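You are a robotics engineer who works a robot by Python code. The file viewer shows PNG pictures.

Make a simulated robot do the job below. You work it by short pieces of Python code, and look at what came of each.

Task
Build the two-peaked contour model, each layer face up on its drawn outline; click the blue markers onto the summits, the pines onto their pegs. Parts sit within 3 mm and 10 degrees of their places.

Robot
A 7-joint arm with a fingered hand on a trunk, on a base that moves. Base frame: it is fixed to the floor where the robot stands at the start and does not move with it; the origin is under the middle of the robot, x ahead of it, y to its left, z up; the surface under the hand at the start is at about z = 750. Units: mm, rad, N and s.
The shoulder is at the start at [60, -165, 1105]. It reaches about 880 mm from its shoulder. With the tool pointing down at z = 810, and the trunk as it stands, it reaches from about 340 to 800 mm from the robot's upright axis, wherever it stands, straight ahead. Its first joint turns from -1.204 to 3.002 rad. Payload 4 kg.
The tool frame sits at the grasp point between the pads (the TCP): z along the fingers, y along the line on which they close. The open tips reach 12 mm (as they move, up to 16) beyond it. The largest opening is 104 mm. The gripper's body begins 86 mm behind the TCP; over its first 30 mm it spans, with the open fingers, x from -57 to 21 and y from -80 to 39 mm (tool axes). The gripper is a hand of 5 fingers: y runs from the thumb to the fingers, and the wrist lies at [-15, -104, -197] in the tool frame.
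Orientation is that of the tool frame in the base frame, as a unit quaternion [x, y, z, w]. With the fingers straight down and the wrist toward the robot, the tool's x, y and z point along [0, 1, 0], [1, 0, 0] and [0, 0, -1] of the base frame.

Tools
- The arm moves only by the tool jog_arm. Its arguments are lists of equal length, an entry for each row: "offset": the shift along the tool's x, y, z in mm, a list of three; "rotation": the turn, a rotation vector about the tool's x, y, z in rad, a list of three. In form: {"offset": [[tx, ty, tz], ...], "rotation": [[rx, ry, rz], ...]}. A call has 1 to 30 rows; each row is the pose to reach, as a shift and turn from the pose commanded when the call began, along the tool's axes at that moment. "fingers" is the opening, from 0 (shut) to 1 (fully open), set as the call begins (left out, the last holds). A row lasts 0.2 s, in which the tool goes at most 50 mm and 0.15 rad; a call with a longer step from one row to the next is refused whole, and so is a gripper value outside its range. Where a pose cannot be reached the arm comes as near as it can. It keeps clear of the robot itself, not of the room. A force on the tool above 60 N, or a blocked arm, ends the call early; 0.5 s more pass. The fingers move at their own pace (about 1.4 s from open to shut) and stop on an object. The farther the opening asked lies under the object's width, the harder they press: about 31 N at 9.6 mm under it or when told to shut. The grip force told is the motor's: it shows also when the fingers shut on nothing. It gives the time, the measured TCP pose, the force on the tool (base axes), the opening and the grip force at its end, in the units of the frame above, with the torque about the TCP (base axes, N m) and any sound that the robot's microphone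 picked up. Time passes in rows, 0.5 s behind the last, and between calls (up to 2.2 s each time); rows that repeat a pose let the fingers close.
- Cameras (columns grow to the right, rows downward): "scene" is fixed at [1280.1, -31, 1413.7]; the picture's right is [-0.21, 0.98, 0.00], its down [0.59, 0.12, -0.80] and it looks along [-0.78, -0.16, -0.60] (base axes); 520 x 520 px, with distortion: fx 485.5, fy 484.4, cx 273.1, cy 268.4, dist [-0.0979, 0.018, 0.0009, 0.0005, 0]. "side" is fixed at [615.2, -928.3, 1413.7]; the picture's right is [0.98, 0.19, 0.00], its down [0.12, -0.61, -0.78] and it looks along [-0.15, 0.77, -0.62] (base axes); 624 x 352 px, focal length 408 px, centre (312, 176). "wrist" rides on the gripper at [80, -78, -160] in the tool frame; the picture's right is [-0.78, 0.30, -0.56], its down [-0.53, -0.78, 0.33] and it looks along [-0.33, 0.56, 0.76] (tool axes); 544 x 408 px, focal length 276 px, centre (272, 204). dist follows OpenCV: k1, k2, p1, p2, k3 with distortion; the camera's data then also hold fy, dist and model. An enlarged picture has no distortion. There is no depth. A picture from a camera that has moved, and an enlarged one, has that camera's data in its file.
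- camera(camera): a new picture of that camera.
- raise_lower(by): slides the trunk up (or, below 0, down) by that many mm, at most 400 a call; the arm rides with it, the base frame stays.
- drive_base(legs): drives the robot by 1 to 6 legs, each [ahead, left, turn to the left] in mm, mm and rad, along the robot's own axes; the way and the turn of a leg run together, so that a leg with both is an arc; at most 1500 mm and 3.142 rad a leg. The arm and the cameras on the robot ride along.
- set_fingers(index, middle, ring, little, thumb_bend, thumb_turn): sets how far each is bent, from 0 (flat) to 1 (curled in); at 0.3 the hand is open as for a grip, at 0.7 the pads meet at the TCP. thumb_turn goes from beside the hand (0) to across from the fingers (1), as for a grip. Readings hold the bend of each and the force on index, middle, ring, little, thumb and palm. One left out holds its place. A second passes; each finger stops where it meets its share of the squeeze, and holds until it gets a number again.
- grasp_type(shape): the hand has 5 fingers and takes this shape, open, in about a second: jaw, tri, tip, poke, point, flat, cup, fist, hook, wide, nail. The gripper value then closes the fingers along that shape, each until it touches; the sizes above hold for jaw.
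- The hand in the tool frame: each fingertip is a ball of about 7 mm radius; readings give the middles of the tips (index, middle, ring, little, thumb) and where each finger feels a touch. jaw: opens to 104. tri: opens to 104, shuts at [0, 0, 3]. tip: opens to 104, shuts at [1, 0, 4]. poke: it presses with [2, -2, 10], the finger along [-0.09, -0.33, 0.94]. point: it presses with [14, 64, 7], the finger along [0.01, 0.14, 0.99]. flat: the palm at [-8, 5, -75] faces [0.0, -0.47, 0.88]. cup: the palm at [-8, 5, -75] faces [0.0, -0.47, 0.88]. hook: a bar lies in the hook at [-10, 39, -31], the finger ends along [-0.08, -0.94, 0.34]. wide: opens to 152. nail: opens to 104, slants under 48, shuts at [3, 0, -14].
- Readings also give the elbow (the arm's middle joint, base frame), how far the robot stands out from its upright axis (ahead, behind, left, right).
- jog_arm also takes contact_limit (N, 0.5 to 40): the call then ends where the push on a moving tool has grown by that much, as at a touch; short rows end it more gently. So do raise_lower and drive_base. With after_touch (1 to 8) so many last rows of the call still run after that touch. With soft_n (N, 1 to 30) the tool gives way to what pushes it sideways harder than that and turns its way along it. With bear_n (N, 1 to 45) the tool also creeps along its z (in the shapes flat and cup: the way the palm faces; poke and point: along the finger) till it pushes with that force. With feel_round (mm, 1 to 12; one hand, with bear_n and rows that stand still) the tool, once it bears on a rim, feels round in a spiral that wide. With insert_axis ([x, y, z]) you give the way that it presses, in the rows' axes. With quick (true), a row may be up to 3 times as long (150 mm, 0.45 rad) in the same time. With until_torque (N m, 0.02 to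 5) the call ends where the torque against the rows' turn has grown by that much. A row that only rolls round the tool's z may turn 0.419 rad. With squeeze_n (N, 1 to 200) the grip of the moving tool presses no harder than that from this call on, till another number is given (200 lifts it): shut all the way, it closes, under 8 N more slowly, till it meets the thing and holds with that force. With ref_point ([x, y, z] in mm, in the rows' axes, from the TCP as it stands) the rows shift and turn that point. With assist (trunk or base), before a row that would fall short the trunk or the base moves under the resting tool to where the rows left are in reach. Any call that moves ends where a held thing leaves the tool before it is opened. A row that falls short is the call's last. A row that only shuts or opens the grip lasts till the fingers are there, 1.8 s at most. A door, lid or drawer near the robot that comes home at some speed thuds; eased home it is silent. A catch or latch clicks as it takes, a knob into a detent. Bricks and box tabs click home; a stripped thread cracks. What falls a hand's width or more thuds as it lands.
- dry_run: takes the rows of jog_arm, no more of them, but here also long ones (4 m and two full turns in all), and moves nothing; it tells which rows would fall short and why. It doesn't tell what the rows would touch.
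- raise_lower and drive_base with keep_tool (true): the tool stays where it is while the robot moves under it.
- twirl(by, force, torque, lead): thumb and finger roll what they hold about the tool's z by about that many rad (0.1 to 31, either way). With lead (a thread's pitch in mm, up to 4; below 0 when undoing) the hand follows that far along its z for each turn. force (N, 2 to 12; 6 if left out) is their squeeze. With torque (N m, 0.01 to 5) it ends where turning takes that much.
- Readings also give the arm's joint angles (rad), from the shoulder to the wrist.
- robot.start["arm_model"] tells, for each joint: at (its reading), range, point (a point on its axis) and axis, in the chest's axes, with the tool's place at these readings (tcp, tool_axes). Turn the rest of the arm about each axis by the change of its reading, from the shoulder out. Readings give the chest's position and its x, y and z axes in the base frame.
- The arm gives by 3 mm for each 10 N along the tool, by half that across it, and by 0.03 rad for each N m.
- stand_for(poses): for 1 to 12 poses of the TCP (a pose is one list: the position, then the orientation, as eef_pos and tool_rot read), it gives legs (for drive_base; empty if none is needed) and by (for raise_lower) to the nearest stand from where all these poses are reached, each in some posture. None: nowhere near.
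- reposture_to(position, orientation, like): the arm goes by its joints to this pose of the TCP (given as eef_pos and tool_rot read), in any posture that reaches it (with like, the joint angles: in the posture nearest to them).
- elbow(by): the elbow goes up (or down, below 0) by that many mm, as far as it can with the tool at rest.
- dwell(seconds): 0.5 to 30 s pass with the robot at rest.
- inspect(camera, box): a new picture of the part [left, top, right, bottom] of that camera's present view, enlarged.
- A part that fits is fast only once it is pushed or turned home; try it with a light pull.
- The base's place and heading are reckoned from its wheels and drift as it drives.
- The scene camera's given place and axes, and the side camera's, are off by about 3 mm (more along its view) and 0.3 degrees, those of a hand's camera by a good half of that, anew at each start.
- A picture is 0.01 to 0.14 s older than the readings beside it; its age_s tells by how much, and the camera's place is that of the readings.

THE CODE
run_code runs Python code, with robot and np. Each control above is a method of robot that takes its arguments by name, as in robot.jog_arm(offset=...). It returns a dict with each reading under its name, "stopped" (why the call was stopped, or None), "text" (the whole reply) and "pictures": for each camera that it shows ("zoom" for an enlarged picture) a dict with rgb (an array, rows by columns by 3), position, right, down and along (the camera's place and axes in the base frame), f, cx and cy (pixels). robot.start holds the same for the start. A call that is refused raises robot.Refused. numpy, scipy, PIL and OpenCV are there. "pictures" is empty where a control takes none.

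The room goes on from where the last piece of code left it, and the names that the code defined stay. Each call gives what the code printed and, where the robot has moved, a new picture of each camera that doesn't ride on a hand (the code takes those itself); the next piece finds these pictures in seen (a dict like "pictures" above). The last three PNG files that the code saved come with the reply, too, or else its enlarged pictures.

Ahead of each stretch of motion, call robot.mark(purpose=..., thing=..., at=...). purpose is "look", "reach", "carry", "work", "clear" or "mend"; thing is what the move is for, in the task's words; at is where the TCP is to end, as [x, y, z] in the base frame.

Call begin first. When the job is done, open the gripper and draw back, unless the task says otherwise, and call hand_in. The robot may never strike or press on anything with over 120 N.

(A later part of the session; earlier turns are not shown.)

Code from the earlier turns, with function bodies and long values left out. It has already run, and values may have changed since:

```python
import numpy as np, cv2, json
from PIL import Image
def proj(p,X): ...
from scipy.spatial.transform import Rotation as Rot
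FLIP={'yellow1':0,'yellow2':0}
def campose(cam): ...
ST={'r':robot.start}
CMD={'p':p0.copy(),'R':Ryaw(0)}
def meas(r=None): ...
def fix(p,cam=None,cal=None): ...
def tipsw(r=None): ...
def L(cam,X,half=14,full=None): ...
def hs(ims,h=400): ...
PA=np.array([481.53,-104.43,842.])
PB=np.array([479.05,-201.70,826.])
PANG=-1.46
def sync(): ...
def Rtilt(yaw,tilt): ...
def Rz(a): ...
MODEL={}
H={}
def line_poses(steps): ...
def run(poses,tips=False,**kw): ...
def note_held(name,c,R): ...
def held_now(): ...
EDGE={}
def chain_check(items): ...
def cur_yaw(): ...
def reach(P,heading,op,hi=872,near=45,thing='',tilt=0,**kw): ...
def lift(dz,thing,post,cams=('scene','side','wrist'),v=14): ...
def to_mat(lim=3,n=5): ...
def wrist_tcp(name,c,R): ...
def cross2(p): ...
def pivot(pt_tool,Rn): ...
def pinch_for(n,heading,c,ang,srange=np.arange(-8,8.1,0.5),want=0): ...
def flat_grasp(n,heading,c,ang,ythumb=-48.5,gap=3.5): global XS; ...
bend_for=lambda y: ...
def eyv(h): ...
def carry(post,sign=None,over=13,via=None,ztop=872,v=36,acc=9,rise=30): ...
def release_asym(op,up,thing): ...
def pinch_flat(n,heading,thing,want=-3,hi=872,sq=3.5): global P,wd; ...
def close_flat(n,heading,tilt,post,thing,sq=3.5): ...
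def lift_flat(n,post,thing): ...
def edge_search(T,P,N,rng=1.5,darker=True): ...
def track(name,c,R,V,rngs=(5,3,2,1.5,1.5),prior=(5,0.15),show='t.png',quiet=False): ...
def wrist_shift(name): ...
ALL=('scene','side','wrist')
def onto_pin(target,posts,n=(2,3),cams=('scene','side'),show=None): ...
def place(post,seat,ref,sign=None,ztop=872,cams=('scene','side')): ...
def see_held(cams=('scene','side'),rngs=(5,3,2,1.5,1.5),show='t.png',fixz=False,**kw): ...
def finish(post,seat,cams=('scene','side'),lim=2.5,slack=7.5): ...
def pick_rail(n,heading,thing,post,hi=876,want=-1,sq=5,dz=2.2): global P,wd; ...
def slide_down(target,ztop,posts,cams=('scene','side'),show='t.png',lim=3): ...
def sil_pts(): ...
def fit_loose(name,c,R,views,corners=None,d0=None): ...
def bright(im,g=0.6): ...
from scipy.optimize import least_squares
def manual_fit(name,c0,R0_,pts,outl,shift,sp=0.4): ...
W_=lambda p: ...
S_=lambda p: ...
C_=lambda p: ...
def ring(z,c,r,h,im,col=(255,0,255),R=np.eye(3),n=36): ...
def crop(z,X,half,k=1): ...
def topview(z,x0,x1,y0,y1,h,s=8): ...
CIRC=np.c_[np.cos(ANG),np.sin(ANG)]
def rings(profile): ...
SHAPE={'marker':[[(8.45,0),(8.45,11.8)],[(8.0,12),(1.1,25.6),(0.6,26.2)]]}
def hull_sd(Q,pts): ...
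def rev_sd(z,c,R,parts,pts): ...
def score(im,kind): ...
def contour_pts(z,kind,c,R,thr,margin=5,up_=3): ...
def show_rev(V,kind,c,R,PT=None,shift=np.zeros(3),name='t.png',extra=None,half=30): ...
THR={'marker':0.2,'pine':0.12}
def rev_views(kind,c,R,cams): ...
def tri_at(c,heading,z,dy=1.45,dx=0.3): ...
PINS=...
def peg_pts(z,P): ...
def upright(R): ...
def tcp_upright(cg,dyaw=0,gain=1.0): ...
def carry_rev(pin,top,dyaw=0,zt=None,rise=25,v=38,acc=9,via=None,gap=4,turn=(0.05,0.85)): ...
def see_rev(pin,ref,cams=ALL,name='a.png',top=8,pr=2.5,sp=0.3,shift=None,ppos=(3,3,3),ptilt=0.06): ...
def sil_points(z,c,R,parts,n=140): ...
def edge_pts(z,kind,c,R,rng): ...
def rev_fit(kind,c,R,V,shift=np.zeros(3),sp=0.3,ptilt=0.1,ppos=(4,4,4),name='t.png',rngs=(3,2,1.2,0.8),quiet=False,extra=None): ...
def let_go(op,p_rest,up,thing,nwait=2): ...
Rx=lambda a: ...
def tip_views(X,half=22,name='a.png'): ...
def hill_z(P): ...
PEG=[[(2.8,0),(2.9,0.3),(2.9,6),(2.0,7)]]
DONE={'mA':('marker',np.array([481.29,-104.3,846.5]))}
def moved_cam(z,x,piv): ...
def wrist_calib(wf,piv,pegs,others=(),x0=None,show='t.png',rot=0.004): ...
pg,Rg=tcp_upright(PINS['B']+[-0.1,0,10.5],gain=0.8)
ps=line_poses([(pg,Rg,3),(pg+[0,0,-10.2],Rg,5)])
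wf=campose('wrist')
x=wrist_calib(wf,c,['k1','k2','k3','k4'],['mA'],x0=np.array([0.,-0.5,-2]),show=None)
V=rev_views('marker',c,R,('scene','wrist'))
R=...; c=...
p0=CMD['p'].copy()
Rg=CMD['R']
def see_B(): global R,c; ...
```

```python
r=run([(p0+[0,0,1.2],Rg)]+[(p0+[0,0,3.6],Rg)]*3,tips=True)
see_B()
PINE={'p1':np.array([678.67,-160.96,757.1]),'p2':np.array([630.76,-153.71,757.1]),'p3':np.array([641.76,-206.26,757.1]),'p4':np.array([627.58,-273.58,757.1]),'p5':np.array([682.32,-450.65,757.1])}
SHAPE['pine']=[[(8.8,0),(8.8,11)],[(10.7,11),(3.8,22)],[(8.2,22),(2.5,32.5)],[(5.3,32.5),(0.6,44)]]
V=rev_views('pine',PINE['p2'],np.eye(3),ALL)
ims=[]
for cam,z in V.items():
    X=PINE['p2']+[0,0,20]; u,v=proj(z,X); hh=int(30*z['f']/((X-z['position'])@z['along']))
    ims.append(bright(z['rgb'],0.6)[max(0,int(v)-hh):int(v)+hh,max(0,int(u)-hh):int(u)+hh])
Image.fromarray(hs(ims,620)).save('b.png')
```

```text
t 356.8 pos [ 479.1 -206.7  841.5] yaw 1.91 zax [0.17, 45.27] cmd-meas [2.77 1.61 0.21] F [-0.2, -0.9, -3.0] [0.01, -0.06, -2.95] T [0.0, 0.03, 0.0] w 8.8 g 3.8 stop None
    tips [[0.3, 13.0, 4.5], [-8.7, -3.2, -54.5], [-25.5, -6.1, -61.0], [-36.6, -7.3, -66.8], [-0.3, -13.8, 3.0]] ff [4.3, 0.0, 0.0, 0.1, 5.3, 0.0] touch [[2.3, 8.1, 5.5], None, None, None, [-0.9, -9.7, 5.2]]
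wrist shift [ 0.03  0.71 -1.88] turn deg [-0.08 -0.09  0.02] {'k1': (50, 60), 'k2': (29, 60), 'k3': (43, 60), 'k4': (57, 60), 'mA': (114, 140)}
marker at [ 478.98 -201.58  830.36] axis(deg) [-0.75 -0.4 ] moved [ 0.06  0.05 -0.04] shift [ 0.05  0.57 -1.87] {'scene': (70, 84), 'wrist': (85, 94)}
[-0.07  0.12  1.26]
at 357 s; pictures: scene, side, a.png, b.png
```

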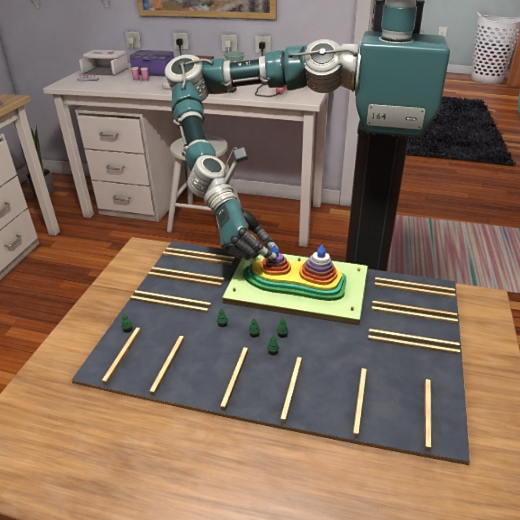

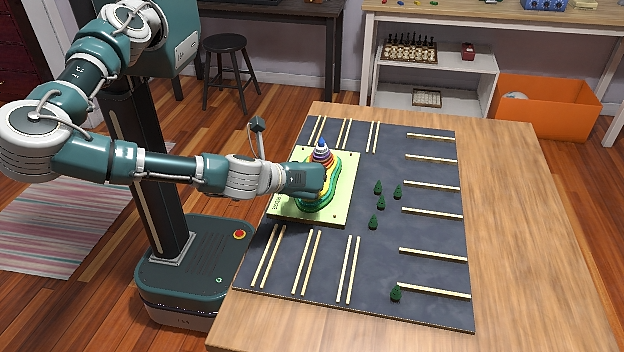

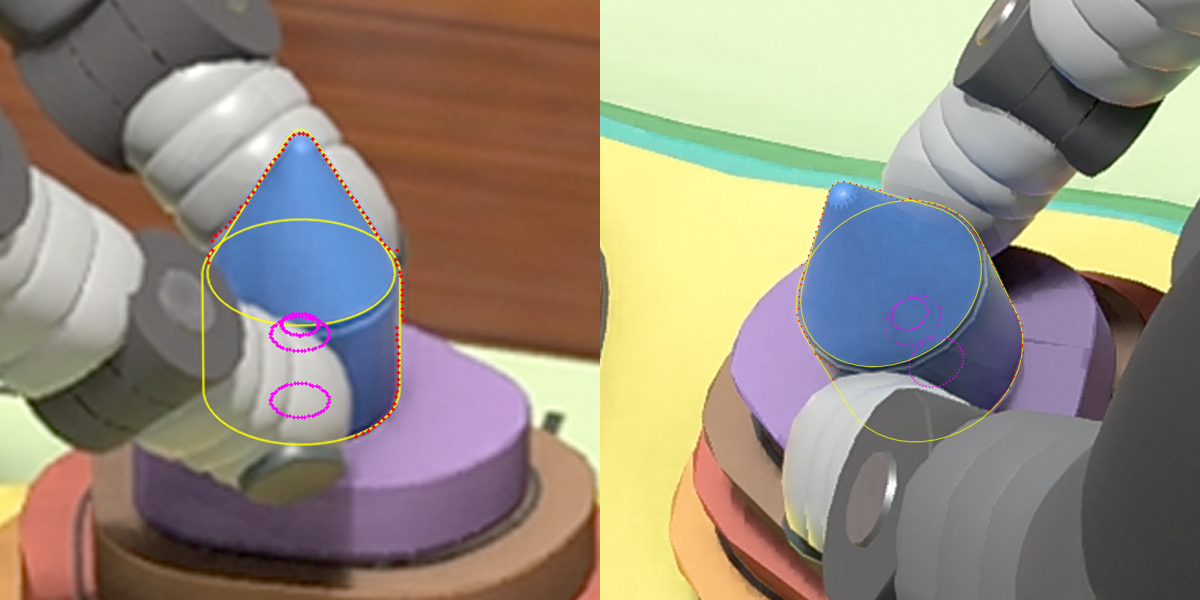

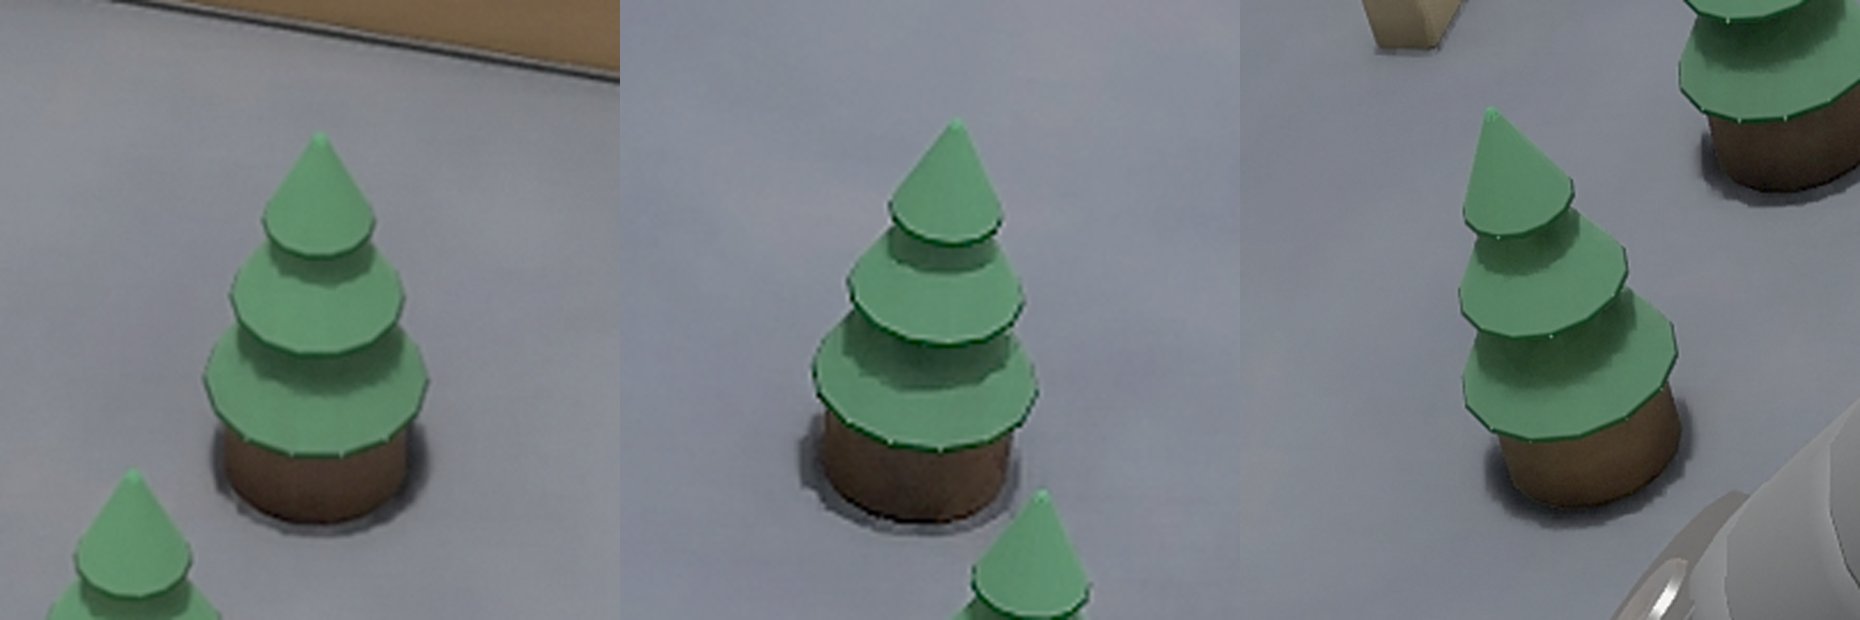

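```python
r=let_go(30/104,p0+[0,0,2.5],36,'second blue marker',nwait=3)
DONE['mB']=('marker',np.array([478.98,-201.6,830.4]))
def green_edges(z,c,R,rng=1.5):
    keep=SHAPE['pine']; SHAPE['pine']=keep[1:]; P=edge_pts(z,'pine',c,R,rng); SHAPE['pine']=keep; return P
def pine_shape(q): return [[(8.8,0),(8.8,11)],[(q[0],q[1]),(q[2],q[4])],[(q[3],q[4]),(q[5],q[7])],[(q[6],q[7]),(q[8],q[9])]]
q=np.array([10.7,11,4.5,8.2,22,3,5.3,32.5,0.6,44.])
VP={k:rev_views('pine',P,np.eye(3),('scene','side')) for k,P in PINE.items()}
for it in range(2):
    PT={k:{cam:green_edges(z,PINE[k],np.eye(3),(1.8,1.0)[it]) for cam,z in VP[k].items()} for k in PINE}
    def f(x):
        S=pine_shape(x[:10])[1:]
        return np.concatenate([rev_sd(z,np.r_[x[10+2*i:12+2*i],757.1],np.eye(3),S,PT[k][cam]) for i,k in enumerate(PINE) for cam,z in VP[k].items()])
    s=least_squares(f,np.r_[q,np.concatenate([P[:2] for P in PINE.values()])],loss='cauchy',f_scale=0.2,diff_step=None,max_nfev=12,jac=lambda x:np.stack([(f(x+np.eye(20)[i]*0.02)-f(x-np.eye(20)[i]*0.02))/0.04 for i in range(20)],1))
    q=s.x[:10]; SHAPE['pine']=pine_shape(q)
    for i,k in enumerate(PINE): PINE[k]=np.r_[s.x[10+2*i:12+2*i],757.1]
    print(q,(abs(s.fun)<0.25).mean())
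print(PINE)
show_rev(VP['p4'],'pine',PINE['p4'],np.eye(3),PT['p4'],name='a.png');
```

```text
t 358.6 pos [ 477.9 -205.2  876.9] yaw 2.08 zax [0.02, 45.44] cmd-meas [ 3.97  0.11 -0.29] F [0.0, 0.7, 0.4]  T [-0.01, 0.01, 0.01] w 28.0 g 0.0 stop None
[10.79 11.67  3.18  8.45 22.03  2.6   5.45 32.03 -0.23 43.6 ] 0.8331273176761433
[10.77 11.65  3.39  8.45 22.02  2.62  5.46 32.01 -0.41 43.19] 0.8460575719649562
{'p1': array([ 678.66, -161.06,  757.1 ]), 'p2': array([ 630.91, -153.21,  757.1 ]), 'p3': array([ 641.89, -205.83,  757.1 ]), 'p4': array([ 627.92, -273.54,  757.1 ]), 'p5': array([ 682.7 , -450.72,  757.1 ])}
at 359 s; pictures: scene, side, a.png
```

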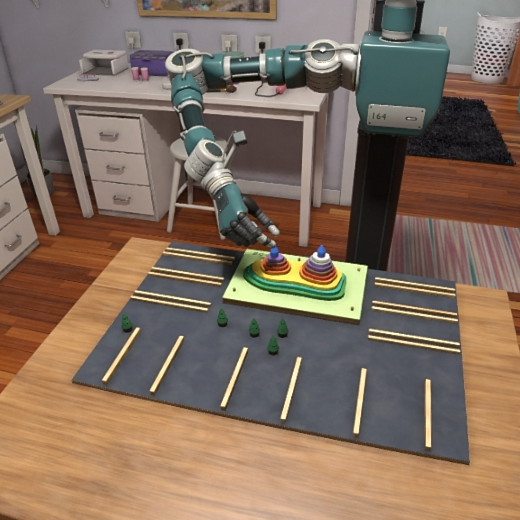

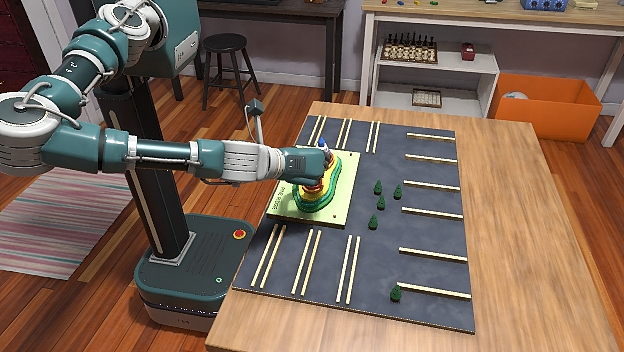

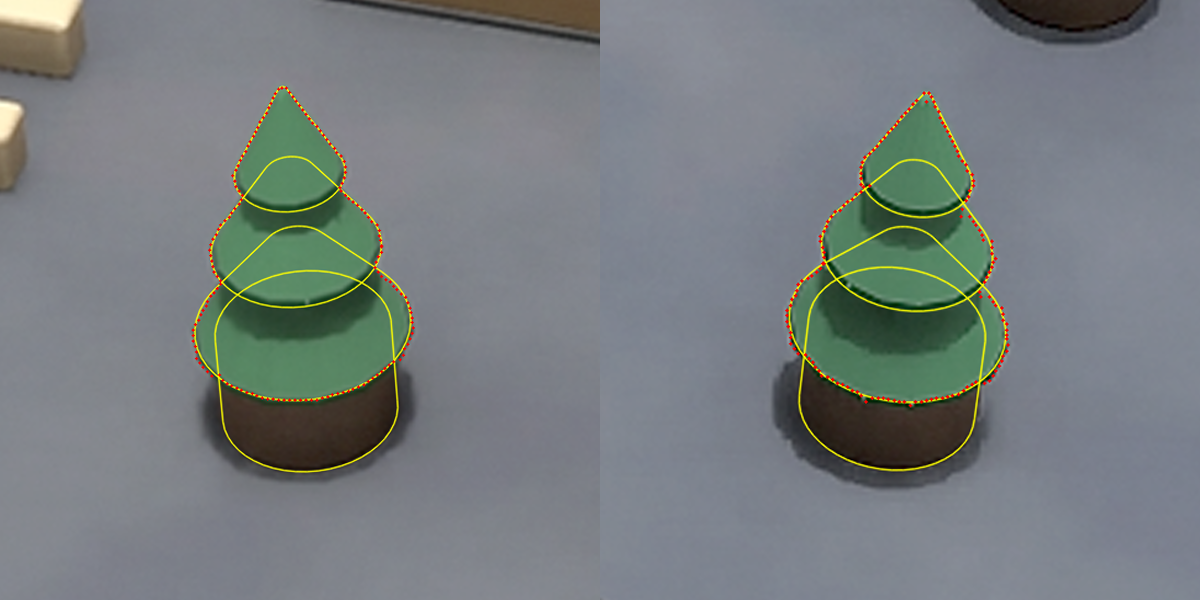

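```python
SHAPE['pine']=[[(8.8,0),(8.8,11)],[(10.77,11.65),(3.4,22)],[(8.45,22),(2.6,32)],[(5.46,32),(0.4,43.2)]]
print(EDGE.keys())
# heights of the hill from the drawn outlines (each is the shape of the layer that lies on it)
mid=(PA+PB)/2
def poly_world(n,which):
    M=MODEL[n]; P=M[which][:,:2] if which!='EDGE' else EDGE[n]
    fl=FLIP.get(n,0); c=mid if len(M['slots'])==2 else (PA if n in('oL','rL','bL','pL','gray','white') else PB)
    return c[:2]+P@Rz(PANG+180*fl)[:2,:2].T
TOPS={'green':781,'teal':789,'yellow':797,'oL':805,'rL':813,'bL':821,'pL':829,'gray':837,'white':845,'oS':805,'rS':813,'bS':821,'pS':829}
HM=np.full((400,260),757.1,np.float32); HM[55:345,23:205]=773   # rows y+350, cols x-370
def fill(P,z):
    m=np.zeros(HM.shape,np.uint8); cv2.fillPoly(m,[cv2.convexHull(np.round(P-[370,-350]).astype(np.int32))],1); HM[m>0]=np.maximum(HM[m>0],z)
for n,z in TOPS.items():
    if n in EDGE: P=poly_world(n,'EDGE')
    else:
        P=poly_world(n,'P'); cc=P.mean(0); d=P-cc; P=P+d/np.linalg.norm(d,axis=1)[:,None]*9
    fill(P,z); print(n,P.min(0).round(),P.max(0).round())
for k in('mA','mB'):
    cc=DONE[k][1]; fill(cc[:2]+CIRC*8.5,cc[2]+12); fill(cc[:2]+CIRC*6,cc[2]+22); fill(cc[:2]+CIRC*3,cc[2]+27)
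def seg(a,b,r,n=6): return [np.r_[np.array(a)+(np.array(b)-a)*t,r] for t in np.linspace(0,1,n)]
def hand_balls(op):
    y=op/2+7.3
    return np.array(seg((0.5,y,4.8),(2,y+8,-10),7.5)+seg((2,y+8,-10),(6,y+15,-35),8)+seg((0,-y,3.2),(0,-y-7,-14),8.5)+seg((0,-y-7,-14),(0,-y-10,-45),9.5)+seg((0,-y-10,-45),(-5,-55,-95),18)
      +seg((-9,2,-29),(-9,32,-29),7.5)+seg((-27,0,-34),(-27,28,-33),7.5)+seg((-42,0,-44),(-44,24,-43),7)+seg((-36,-8,-62),(-42,0,-44),7)+seg((-44,24,-43),(-48,25,-80),9)+seg((-42,10,-85),(-40,-30,-120),17))
GX,GY=np.meshgrid(np.arange(260)+370.,np.arange(400)-350.); hill=HM>774; HP=np.c_[GX[hill],GY[hill],HM[hill]]
def clearance(p,R,op):
    B=hand_balls(op); W=p+B[:,:3]@R.T; best=(1e9,None)
    for w,b in zip(W,B):
        d=np.sqrt((HP[:,0]-w[0])**2+(HP[:,1]-w[1])**2+np.maximum(w[2]-HP[:,2],0)**2).min()-b[3]
        if d<best[0]: best=(round(d,1),b[:3].round().tolist())
    return best
for k in('k1','k2','k3','k4','k5'):
    print(k,{h:float(clearance(PINS[k]+[0,0,21],Rtilt(h,-3.5),26)[0]) for h in(-80,-60,-30,0,30,60,90,120,150)})
```

```text
dict_keys(['oL', 'rL', 'bL', 'pL', 'gray', 'white', 'oS', 'rS', 'bS', 'pS'])
green [ 427. -269.] [533. -45.]
teal [ 433. -256.] [525. -46.]
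yellow [ 445. -241.] [518. -59.]
oL [ 450. -147.] [513. -69.]
rL [ 454. -142.] [510. -72.]
bL [ 458. -137.] [507. -76.]
pL [ 462. -131.] [503. -80.]
gray [ 466. -127.] [499. -84.]
white [ 469. -122.] [496. -88.]
oS [ 455. -231.] [ 504. -167.]
rS [ 458. -226.] [ 500. -172.]
bS [ 462. -221.] [ 496. -177.]
pS [ 466. -216.] [ 492. -182.]
k1 {-80: 10.2, -60: 5.1, -30: 1.3, 0: 0.1, 30: 2.1, 60: 5.7, 90: 11.6, 120: 3.9, 150: 0.2}
k2 {-80: 9.6, -60: 5.2, -30: 2.0, 0: 1.2, 30: 3.5, 60: -1.4, 90: 6.6, 120: 4.1, 150: 0.3}
k3 {-80: 19.9, -60: 16.4, -30: 16.0, 0: 22.3, 30: 24.7, 60: 31.6, 90: 21.9, 120: 15.6, 150: 14.9}
k4 {-80: 24.2, -60: 24.2, -30: 28.7, 0: 18.9, 30: 12.8, 60: 12.9, 90: 19.5, 120: 29.4, 150: 29.5}
k5 {-80: 17.8, -60: 13.4, -30: 12.1, 0: 17.7, 30: 26.3, 60: 30.9, 90: 21.1, 120: 13.9, 150: 13.4}
at 359 s; pictures: none, as the robot has not moved
```

```python
CMD['p']=CMD['p']+[-2.5,-0.5,0]
PINCH=np.array([0.8,-0.8,4.0]); HN=18.5
for k,P in PINE.items(): DONE[k]=('pine',P)
def pine_tcp(P,heading,tilt=-3.5): return P+[0,0,HN]-Rtilt(heading,tilt)@PINCH
THR['pine']=0.12
def visible(wf,P,rad=6):
    z=fix(wf,'wrist'); d=P-z['position']
    if d@z['along']<50: return False
    u,v=proj(z,P)
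    if not(25<u<519 and 25<v<383): return False
    m=HANDMASK[max(0,int(v)-rad):int(v)+rad,max(0,int(u)-rad):int(u)+rad]
    if m.any(): return False
    S=z['position']+d*np.linspace(0.3,0.97,200)[:,None]; i=np.round(S[:,1]+350).astype(int); j=np.round(S[:,0]-370).astype(int); ok=(i>=0)&(i<400)&(j>=0)&(j<260)
    return not (HM[i[ok],j[ok]]>np.maximum(S[ok,2]-3,P[2]+28 if False else 774)).any() or P[2]>825
HANDMASK=np.zeros((408,544),np.uint8)
cv2.fillPoly(HANDMASK,[np.array([(240,235),(290,185),(335,145),(375,148),(430,185),(520,255),(544,255),(544,408),(375,408),(372,345),(350,305),(290,318),(238,290)])],1)
def calib_here(piv,skip=(),x0=None,show='t.png'):
    wf=campose('wrist')
    pegs=[k for k in('k1','k2','k3','k4','k5') if 'on'+k not in DONE and k not in skip and visible(wf,PINS[k]+[0,0,3])]
    oth=[k for k,(kind,P) in DONE.items() if k not in skip and visible(wf,P+[0,0,14],10)]
    return wrist_calib(wf,piv,pegs,oth,x0=x0,show=show),wf
r=reach(pine_tcp(PINE['p4'],0),0,34/104,hi=876,near=50,thing='first pine',tilt=-3.5)
x,wf=calib_here(PINE['p4']+[0,0,20],skip=('p4',))
V=rev_views('pine',PINE['p4'],np.eye(3),ALL)
c,R=rev_fit('pine',PINE['p4'],np.eye(3),V,shift=x[:3],sp=0.7,name='a.png')
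print('true minus cmd',meas()[0]+x[:3]-CMD['p']); print('tips minus pine',tipsw()[[0,4]]+x[:3]-c)
```

```text
t 361.7 pos [ 628.1 -274.5  779.8] yaw -0.24 zax [3.48, -0.09] cmd-meas [ 0.38  0.16 -0.16] F [0.0, 0.5, -0.3]  T [-0.07, -0.03, -0.01] w 30.4 g 0.0 stop None
    tips [[0.4, 23.8, 4.1], [-9.2, -3.1, -46.5], [-25.1, -7.0, -55.4], [-35.7, -8.1, -61.0], [0.9, -25.5, 2.5]] ff [0.0, 0.1, 0.1, 0.1, 0.0, 0.1] touch None
wrist shift [ 0.11 -0.86 -0.8 ] turn deg [-0.01  0.03 -0.03] {'p1': (131, 140), 'p2': (115, 131), 'p3': (109, 126)}
pine at [ 627.82 -273.65  757.03] axis(deg) [ 0.12 -0.01] moved [-0.1  -0.11 -0.07] shift [ 0.42 -1.53 -1.28] {'scene': (48, 57), 'side': (22, 36), 'wrist': (118, 124)}
true minus cmd [-0.27 -1.02 -0.64]
tips minus pine [[ 24.39  -1.42  19.32]
 [-24.91  -0.71  17.92]]
at 362 s; pictures: scene, side, t.png, a.png
```

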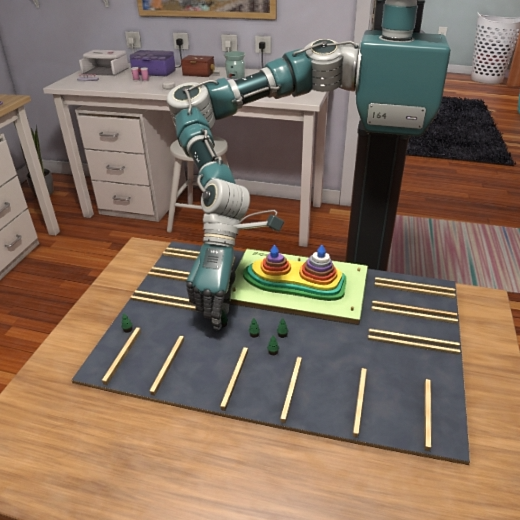

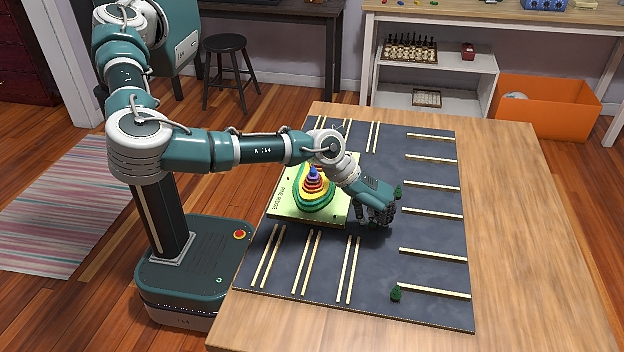

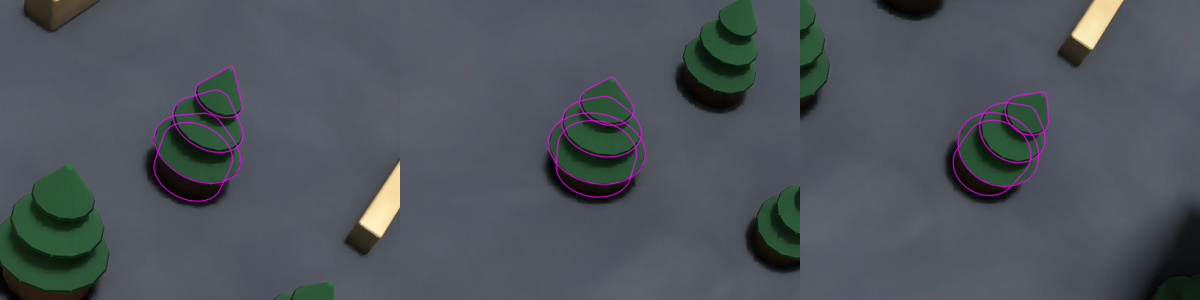

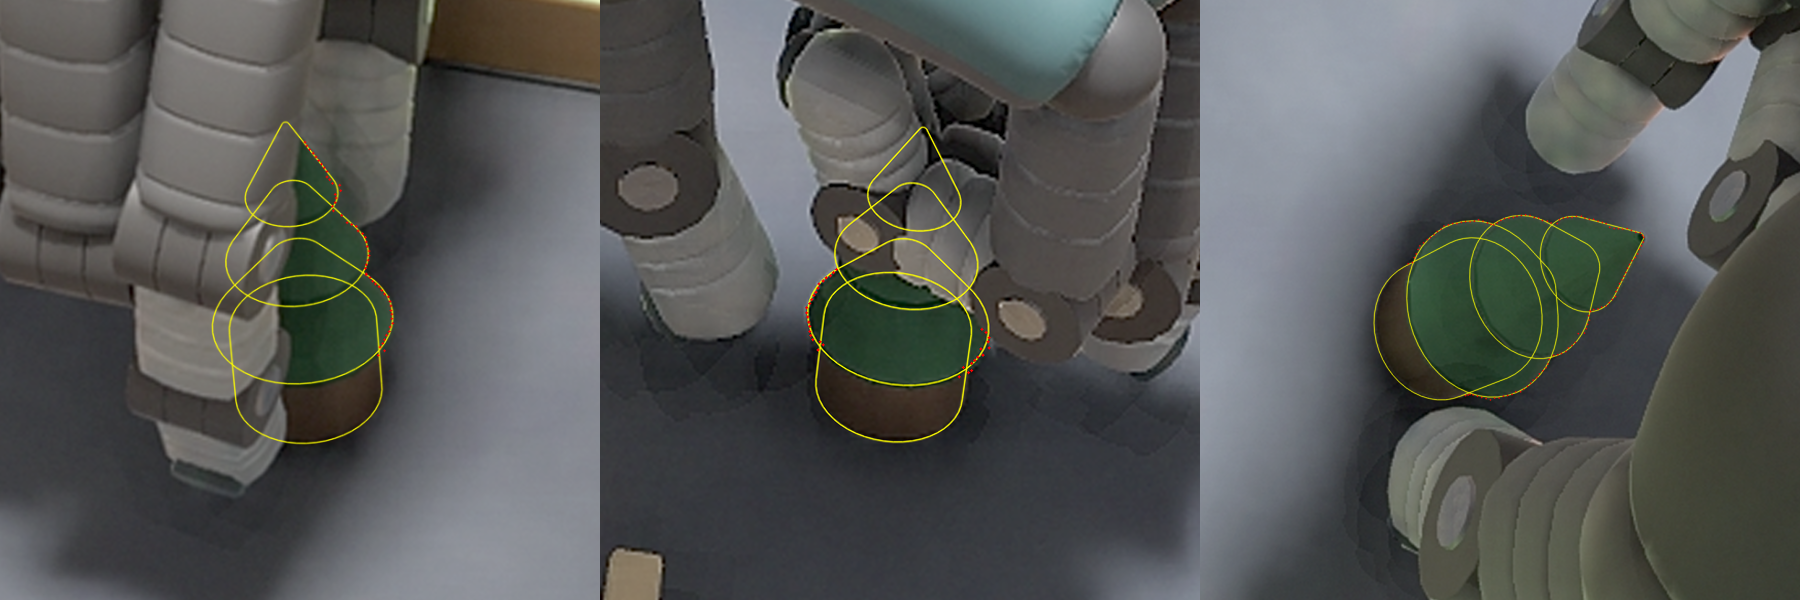

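```python
pg=CMD['p']+[0.2,1.3,0.2]
r=run([(pg,CMD['R'])]*6,fingers=0.0,squeeze_n=4,tips=True)
def grip_report(key,c0,R0=np.eye(3),name='a.png',skip=()):
    x,wf=calib_here(c0+[0,0,20],skip=(key,)+tuple(skip),show=None)
    V=rev_views('pine',c0,R0,ALL)
    c,R=rev_fit('pine',c0,R0,V,shift=x[:3],sp=0.6,name=name)
    p,Rm=meas(); r=ST['r']
    print('true minus cmd',p+x[:3]-CMD['p']); print('tips in pine',(tipsw()[[0,4]]+x[:3]-c)@R)
    if r.get('touch'): print('touch in pine',[((p+Rm@np.array(t)+x[:3]-c)@R).round(1).tolist() for t in r['touch'] if t is not None])
    return c,R,x
c,R,x=grip_report('p4',PINE['p4'])
```

```text
t 364.0 pos [ 629.3 -273.3  781.3] yaw -0.24 zax [3.48, -0.09] cmd-meas [-0.62  0.26 -1.46] F [-0.1, 1.2, 1.7] [0.16, 0.43, 0.86] T [0.02, 0.02, -0.01] w 7.2 g 4.1 stop None
    tips [[0.7, 11.2, 5.9], [-9.1, -2.9, -55.1], [-26.0, -6.2, -63.0], [-36.2, -6.7, -68.3], [0.7, -15.3, 3.3]] ff [5.9, 0.0, 0.0, 0.0, 5.5, 0.0] touch [[0.2, 6.5, 5.4], None, None, None, [0.2, -10.2, 4.2]]
wrist shift [ 0.19 -0.73 -0.72] turn deg [-0.01  0.07 -0.04] {'p1': (126, 140), 'p2': (116, 132), 'p3': (110, 125)}
pine at [ 629.84 -273.79  756.77] axis(deg) [-0.77 -1.37] moved [ 1.91 -0.25 -0.33] shift [ 0.1  -0.88 -0.9 ] {'scene': (33, 40), 'side': (15, 34), 'wrist': (81, 99)}
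true minus cmd [ 0.82 -0.99  0.74]
tips in pine [[ 11.45   0.84  18.44]
 [-15.15   0.98  19.77]]
touch in pine [[6.7, 0.4, 18.7], [-10.0, 0.4, 19.1]]
at 364 s; pictures: scene, side, a.png
```

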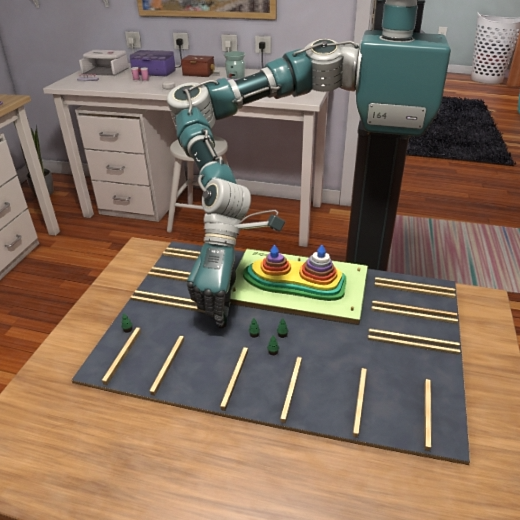

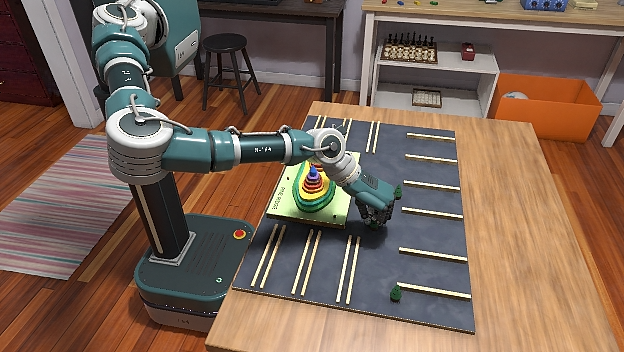

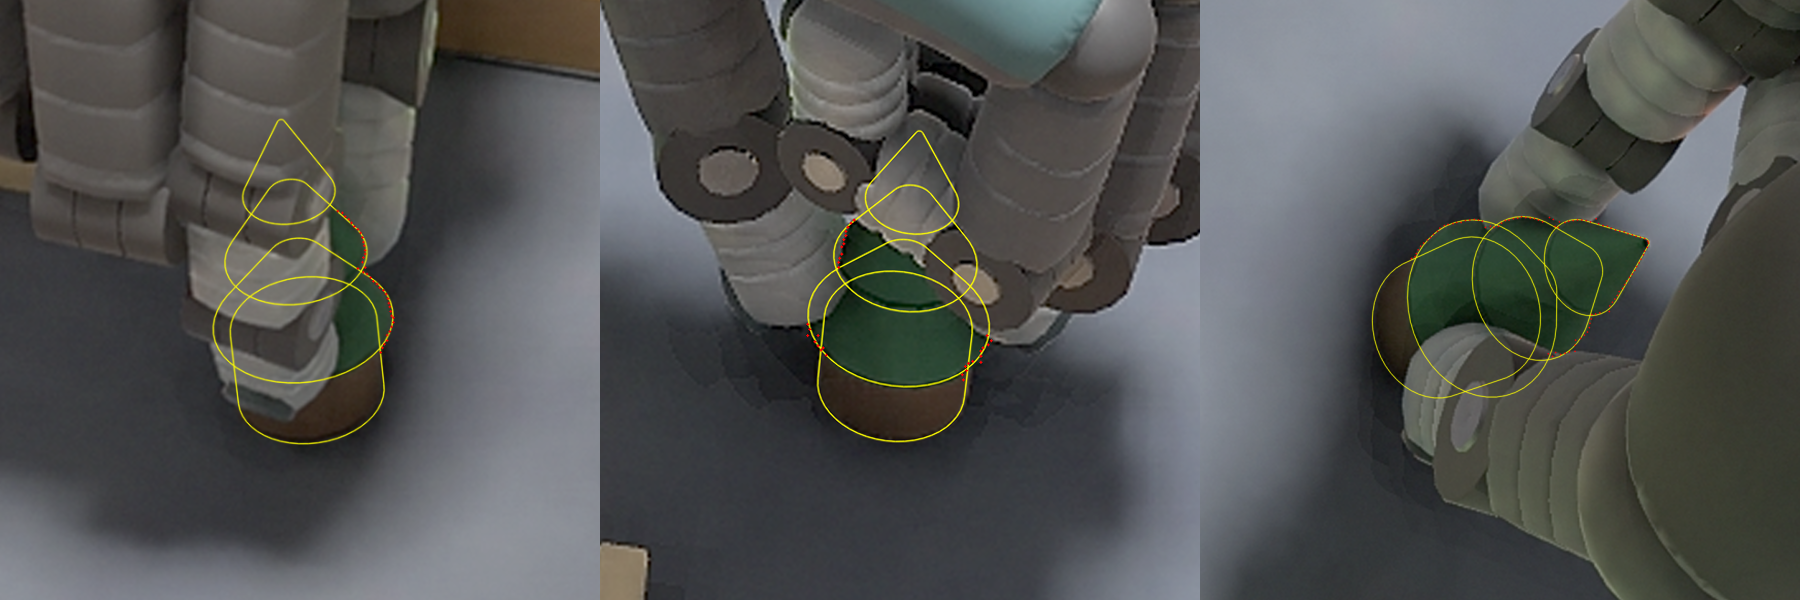

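```python
def carry_pine(key,peg,c,R,dyaw=0,zt=None,via=None,rise=12,v=36,turn=(0.1,0.85),skip=()):
    note_held('pine',c,R); DONE.pop(key,None)
    pg,Rg=tcp_upright(PINS[peg]+[0,0,11],dyaw)
    robot.mark(purpose='carry',thing='pine',at=(pg-[0,0,11]).round().tolist())
    r=carry_rev(PINS[peg],7,dyaw=dyaw,zt=pg[2]+12 if zt is None else zt,rise=rise,v=v,acc=8,via=via,gap=4,turn=turn)
    assert not r['stopped']
    return see_pine(peg,skip=skip)
def see_pine(peg,skip=(),name='a.png',rngs=(4,3,2,1.2,0.8)):
    c,R=held_now()
    x,wf=calib_here(c+[0,0,10],skip=(peg,)+tuple(skip))
    V=rev_views('pine',c,R,ALL)
    c,R=rev_fit('pine',c,R,V,shift=x[:3],sp=0.5,name=name,rngs=rngs,extra=PINS[peg]+rings([(2.9,0),(2.9,6),(2,7)]))
    note_held('pine',c,R); print('   base minus peg foot',c-PINS[peg],'true minus cmd',meas()[0]+x[:3]-CMD['p'],'in tool',H['c']); return c,R
c,R=carry_pine('p4','k5',c,R,rise=8,v=28)
```

```text
t 366.1 pos [ 540.1 -272.2  808. ] yaw -0.13 zax [2.99, -1.38] cmd-meas [ 0.7   0.1  -0.94] F [0.1, -0.2, -0.1]  T [-0.01, -0.02, 0.0] w 7.1 g 3.9 stop None
    tips [[0.7, 11.2, 5.9], [-9.1, -2.9, -55.1], [-26.0, -6.2, -63.0], [-36.2, -6.7, -68.3], [0.7, -15.3, 3.3]] ff [5.3, 0.0, 0.0, 0.0, 5.2, 0.0] touch [[-0.4, 7.8, 4.7], None, None, None, [-1.0, -9.8, 4.7]]
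wrist shift [ 0.18 -0.08 -0.59] turn deg [-0.05  0.03 -0.09] {'mB': (63, 91), 'p1': (130, 147), 'p2': (124, 141), 'p3': (120, 138)}
pine at [ 540.97 -273.24  782.63] axis(deg) [-0.18  0.27] moved [-0.67  0.16 -1.37] shift [ 0.17 -0.21 -0.6 ] {'scene': (34, 43), 'side': (26, 38), 'wrist': (93, 99)}
   base minus peg foot [-0.67  0.16  9.63] true minus cmd [-0.52 -0.18  0.35] in tool [-0.55 -0.99 24.42]
at 366 s; pictures: scene, side, t.png, a.png
```

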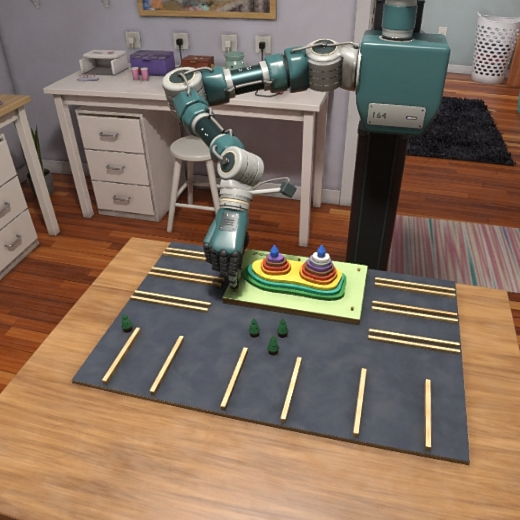

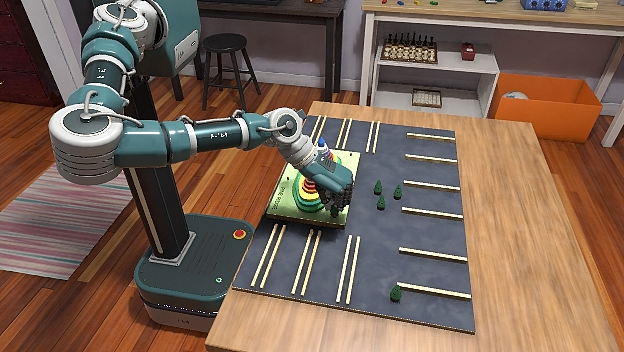

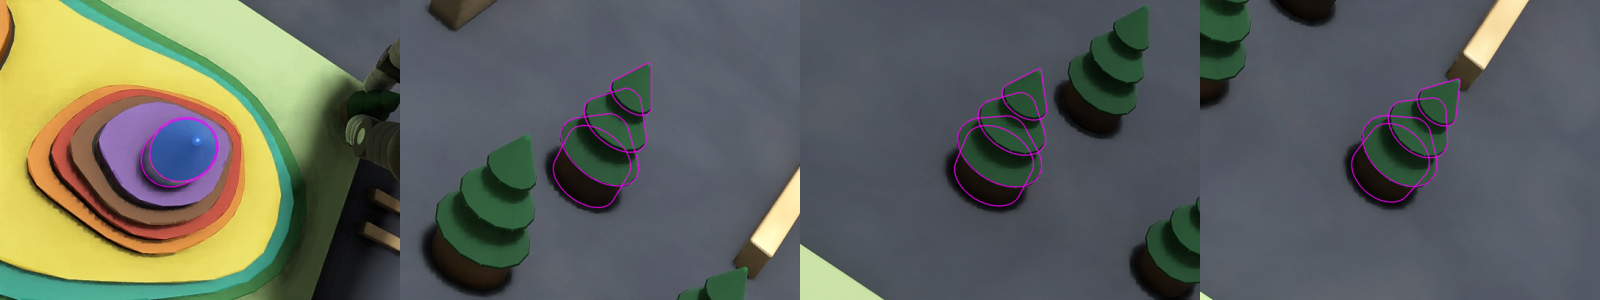

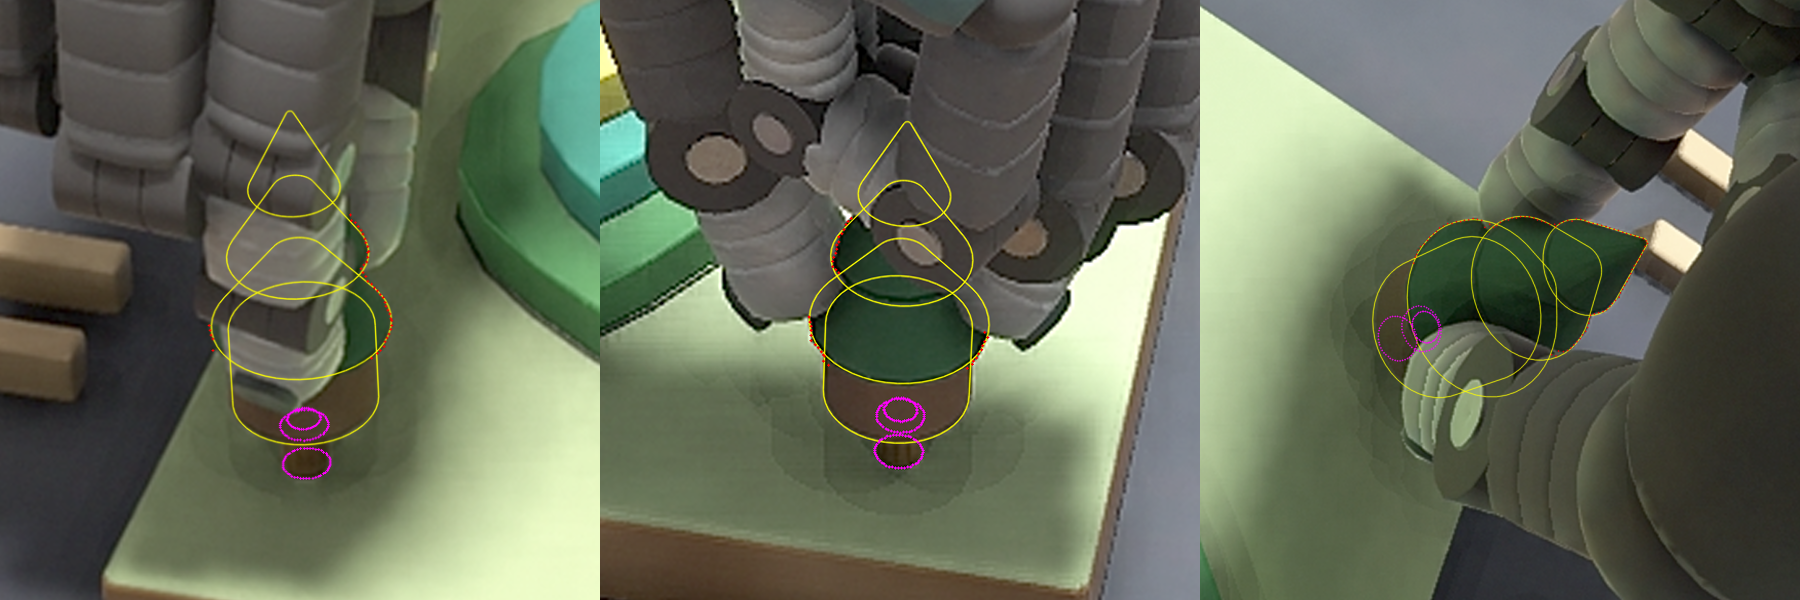

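```python
def press_pine(peg,over=2.2,lim=4.5):
    c,R=held_now(); tilt=np.degrees(np.linalg.norm(R[:2,2]))
    pg,Rg=tcp_upright(PINS[peg]+[0,0,max(8.5,c[2]-PINS[peg][2]-1.5)],gain=0.8 if tilt>2 else 0.0)
    end=tcp_upright(PINS[peg]+[0,0,-over],gain=0.8 if tilt>2 else 0.0)[0]
    robot.mark(purpose='work',thing='pine onto its peg',at=end.round().tolist())
    return run(line_poses([(pg,Rg,3 if tilt>2 else 2),(end,Rg,4)]),contact_limit=lim,tips=True)
r=press_pine('k5')
def see_on(peg,name='a.png'):
    c=PINS[peg]+[0,0,0.5]
    x,wf=calib_here(c+[0,0,10],skip=(peg,),show=None)
    V=rev_views('pine',c,np.eye(3),ALL)
    c,R=rev_fit('pine',c,np.eye(3),V,shift=x[:3],sp=0.5,name=name,rngs=(4,3,2,1.2,0.8)); print('   base minus peg foot',c-PINS[peg]); return c,R
c,R=see_on('k5')
```

```text
t 367.8 pos [ 541.7 -272.   797.7] yaw -0.05 zax [3.0, -1.38] cmd-meas [-0.23 -0.26 -2.48] F [0.3, 1.4, 4.5]  T [0.05, 0.01, 0.0] w 7.2 g 4.0 stop None
   ** heard snap
    tips [[0.7, 11.2, 5.9], [-9.1, -2.9, -55.1], [-26.0, -6.2, -63.0], [-36.2, -6.7, -68.3], [0.7, -15.3, 3.3]] ff [6.0, 0.0, 0.0, 0.1, 6.9, 0.1] touch [[0.5, 6.5, 5.3], None, None, None, [0.1, -10.3, 6.1]]
wrist shift [-0.48  0.86 -1.19] turn deg [-0.03  0.07 -0.07] {'mB': (65, 93), 'p1': (136, 152), 'p2': (131, 144), 'p3': (123, 139)}
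pine at [ 541.62 -273.32  772.83] axis(deg) [ 0.14 -0.55] moved [-0.03  0.08 -0.67] shift [-0.63  0.84 -1.29] {'scene': (26, 38), 'side': (21, 33), 'wrist': (94, 101)}
   base minus peg foot [-0.03  0.08 -0.17]
at 368 s; pictures: scene, side, a.png
```

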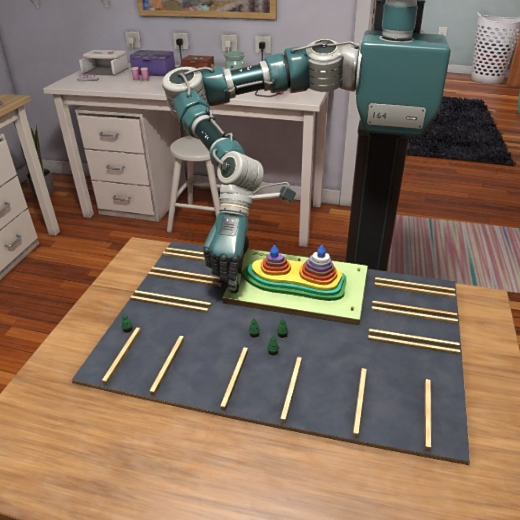

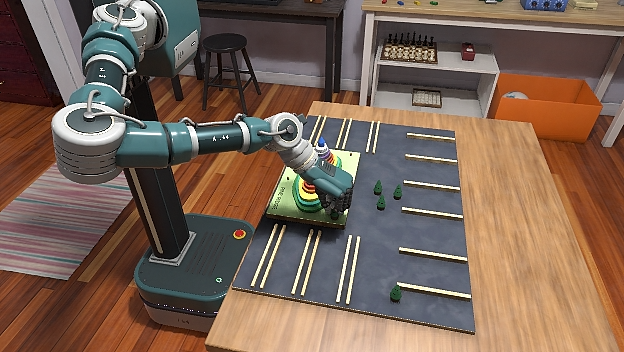

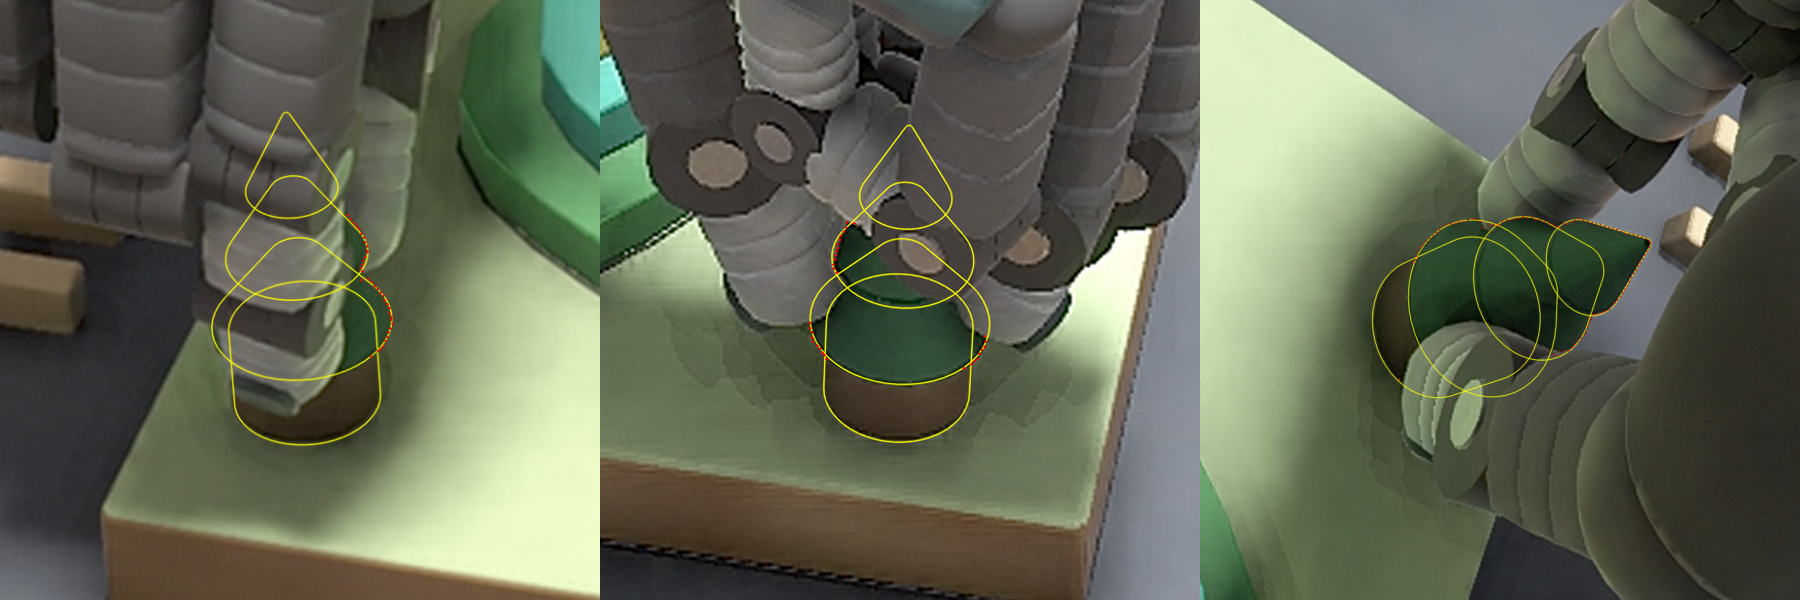

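```python
def pull_and_go(peg,op=28,up=38,F=None):
    p0=CMD['p'].copy(); Rg=CMD['R']; F=ST['r']['force'][2] if F is None else F
    dz=np.clip(F,2,7)/1.9+1.3
    r=run([(p0+[0,0,dz],Rg)]*4,tips=True)
    f=r['mean force'][2]; print('pull',f)
    assert f<-0.9 and 'heard' not in r,'check the hold'
    r=let_go(op/104,p0+[0,0,dz-1.2],up,'pine',nwait=3)
    DONE['on'+peg]=('pine',PINS[peg]+[0,0,-0.1])
pull_and_go('k5')
def pine_clear(p,R,op,skip=()):
    B=hand_balls(op); W=p+B[:,:3]@R.T; best=1e9
    prof=np.array([(9,5),(11,11.5),(8.5,22),(5.5,32),(3,38),(0.5,43.5)])
    for k,(kind,P) in DONE.items():
        if kind!='pine' or k in skip: continue
        rho=np.linalg.norm(W[:,:2]-P[:2],axis=1); h=W[:,2]-P[2]
        d=np.hypot(np.maximum(rho[:,None]-prof[None,:,0],0),h[:,None]-prof[None,:,1]).min(1)-B[:,3]; best=min(best,d.min())
    return round(float(best),1)
for k in('p1','p2','p3'):
    print(k,{h:pine_clear(pine_tcp(PINE[k],h),Rtilt(h,-3.5),32,(k,)) for h in(-30,-15,0,15,30,45,60,90)})
```

```text
t 368.6 pos [ 539.9 -272.2  798.3] yaw -0.13 zax [2.83, -1.38] cmd-meas [ 1.57 -0.06  0.59] F [0.5, 1.6, -3.7] [0.42, 1.06, -1.47] T [0.02, 0.03, 0.01] w 7.1 g 3.9 stop None
    tips [[0.7, 11.2, 5.9], [-9.1, -2.9, -55.1], [-26.0, -6.2, -63.0], [-36.2, -6.7, -68.3], [-0.1, -13.9, 2.7]] ff [5.6, 0.0, 0.0, 0.0, 4.8, 0.0] touch [[-0.1, 6.9, 3.1], None, None, None, [0.6, -9.7, 3.9]]
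pull -1.47
t 370.4 pos [ 541.  -273.1  836.6] yaw -0.12 zax [3.07, -1.62] cmd-meas [ 0.47  0.84 -0.91] F [-0.7, -0.4, 0.3]  T [0.05, -0.01, -0.02] w 30.3 g 0.1 stop None
p1 {-30: 7.2, -15: 3.3, 0: 4.5, 15: 10.0, 30: 15.9, 45: 12.7, 60: 13.7, 90: 24.6}
p2 {-30: 7.9, -15: 4.1, 0: 5.6, 15: 10.8, 30: 9.9, 45: 10.2, 60: 14.2, 90: 9.5}
p3 {-30: 24.1, -15: 29.9, 0: 29.1, 15: 22.4, 30: 16.3, 45: 13.5, 60: 14.7, 90: 10.2}
at 370 s; pictures: scene, side
```

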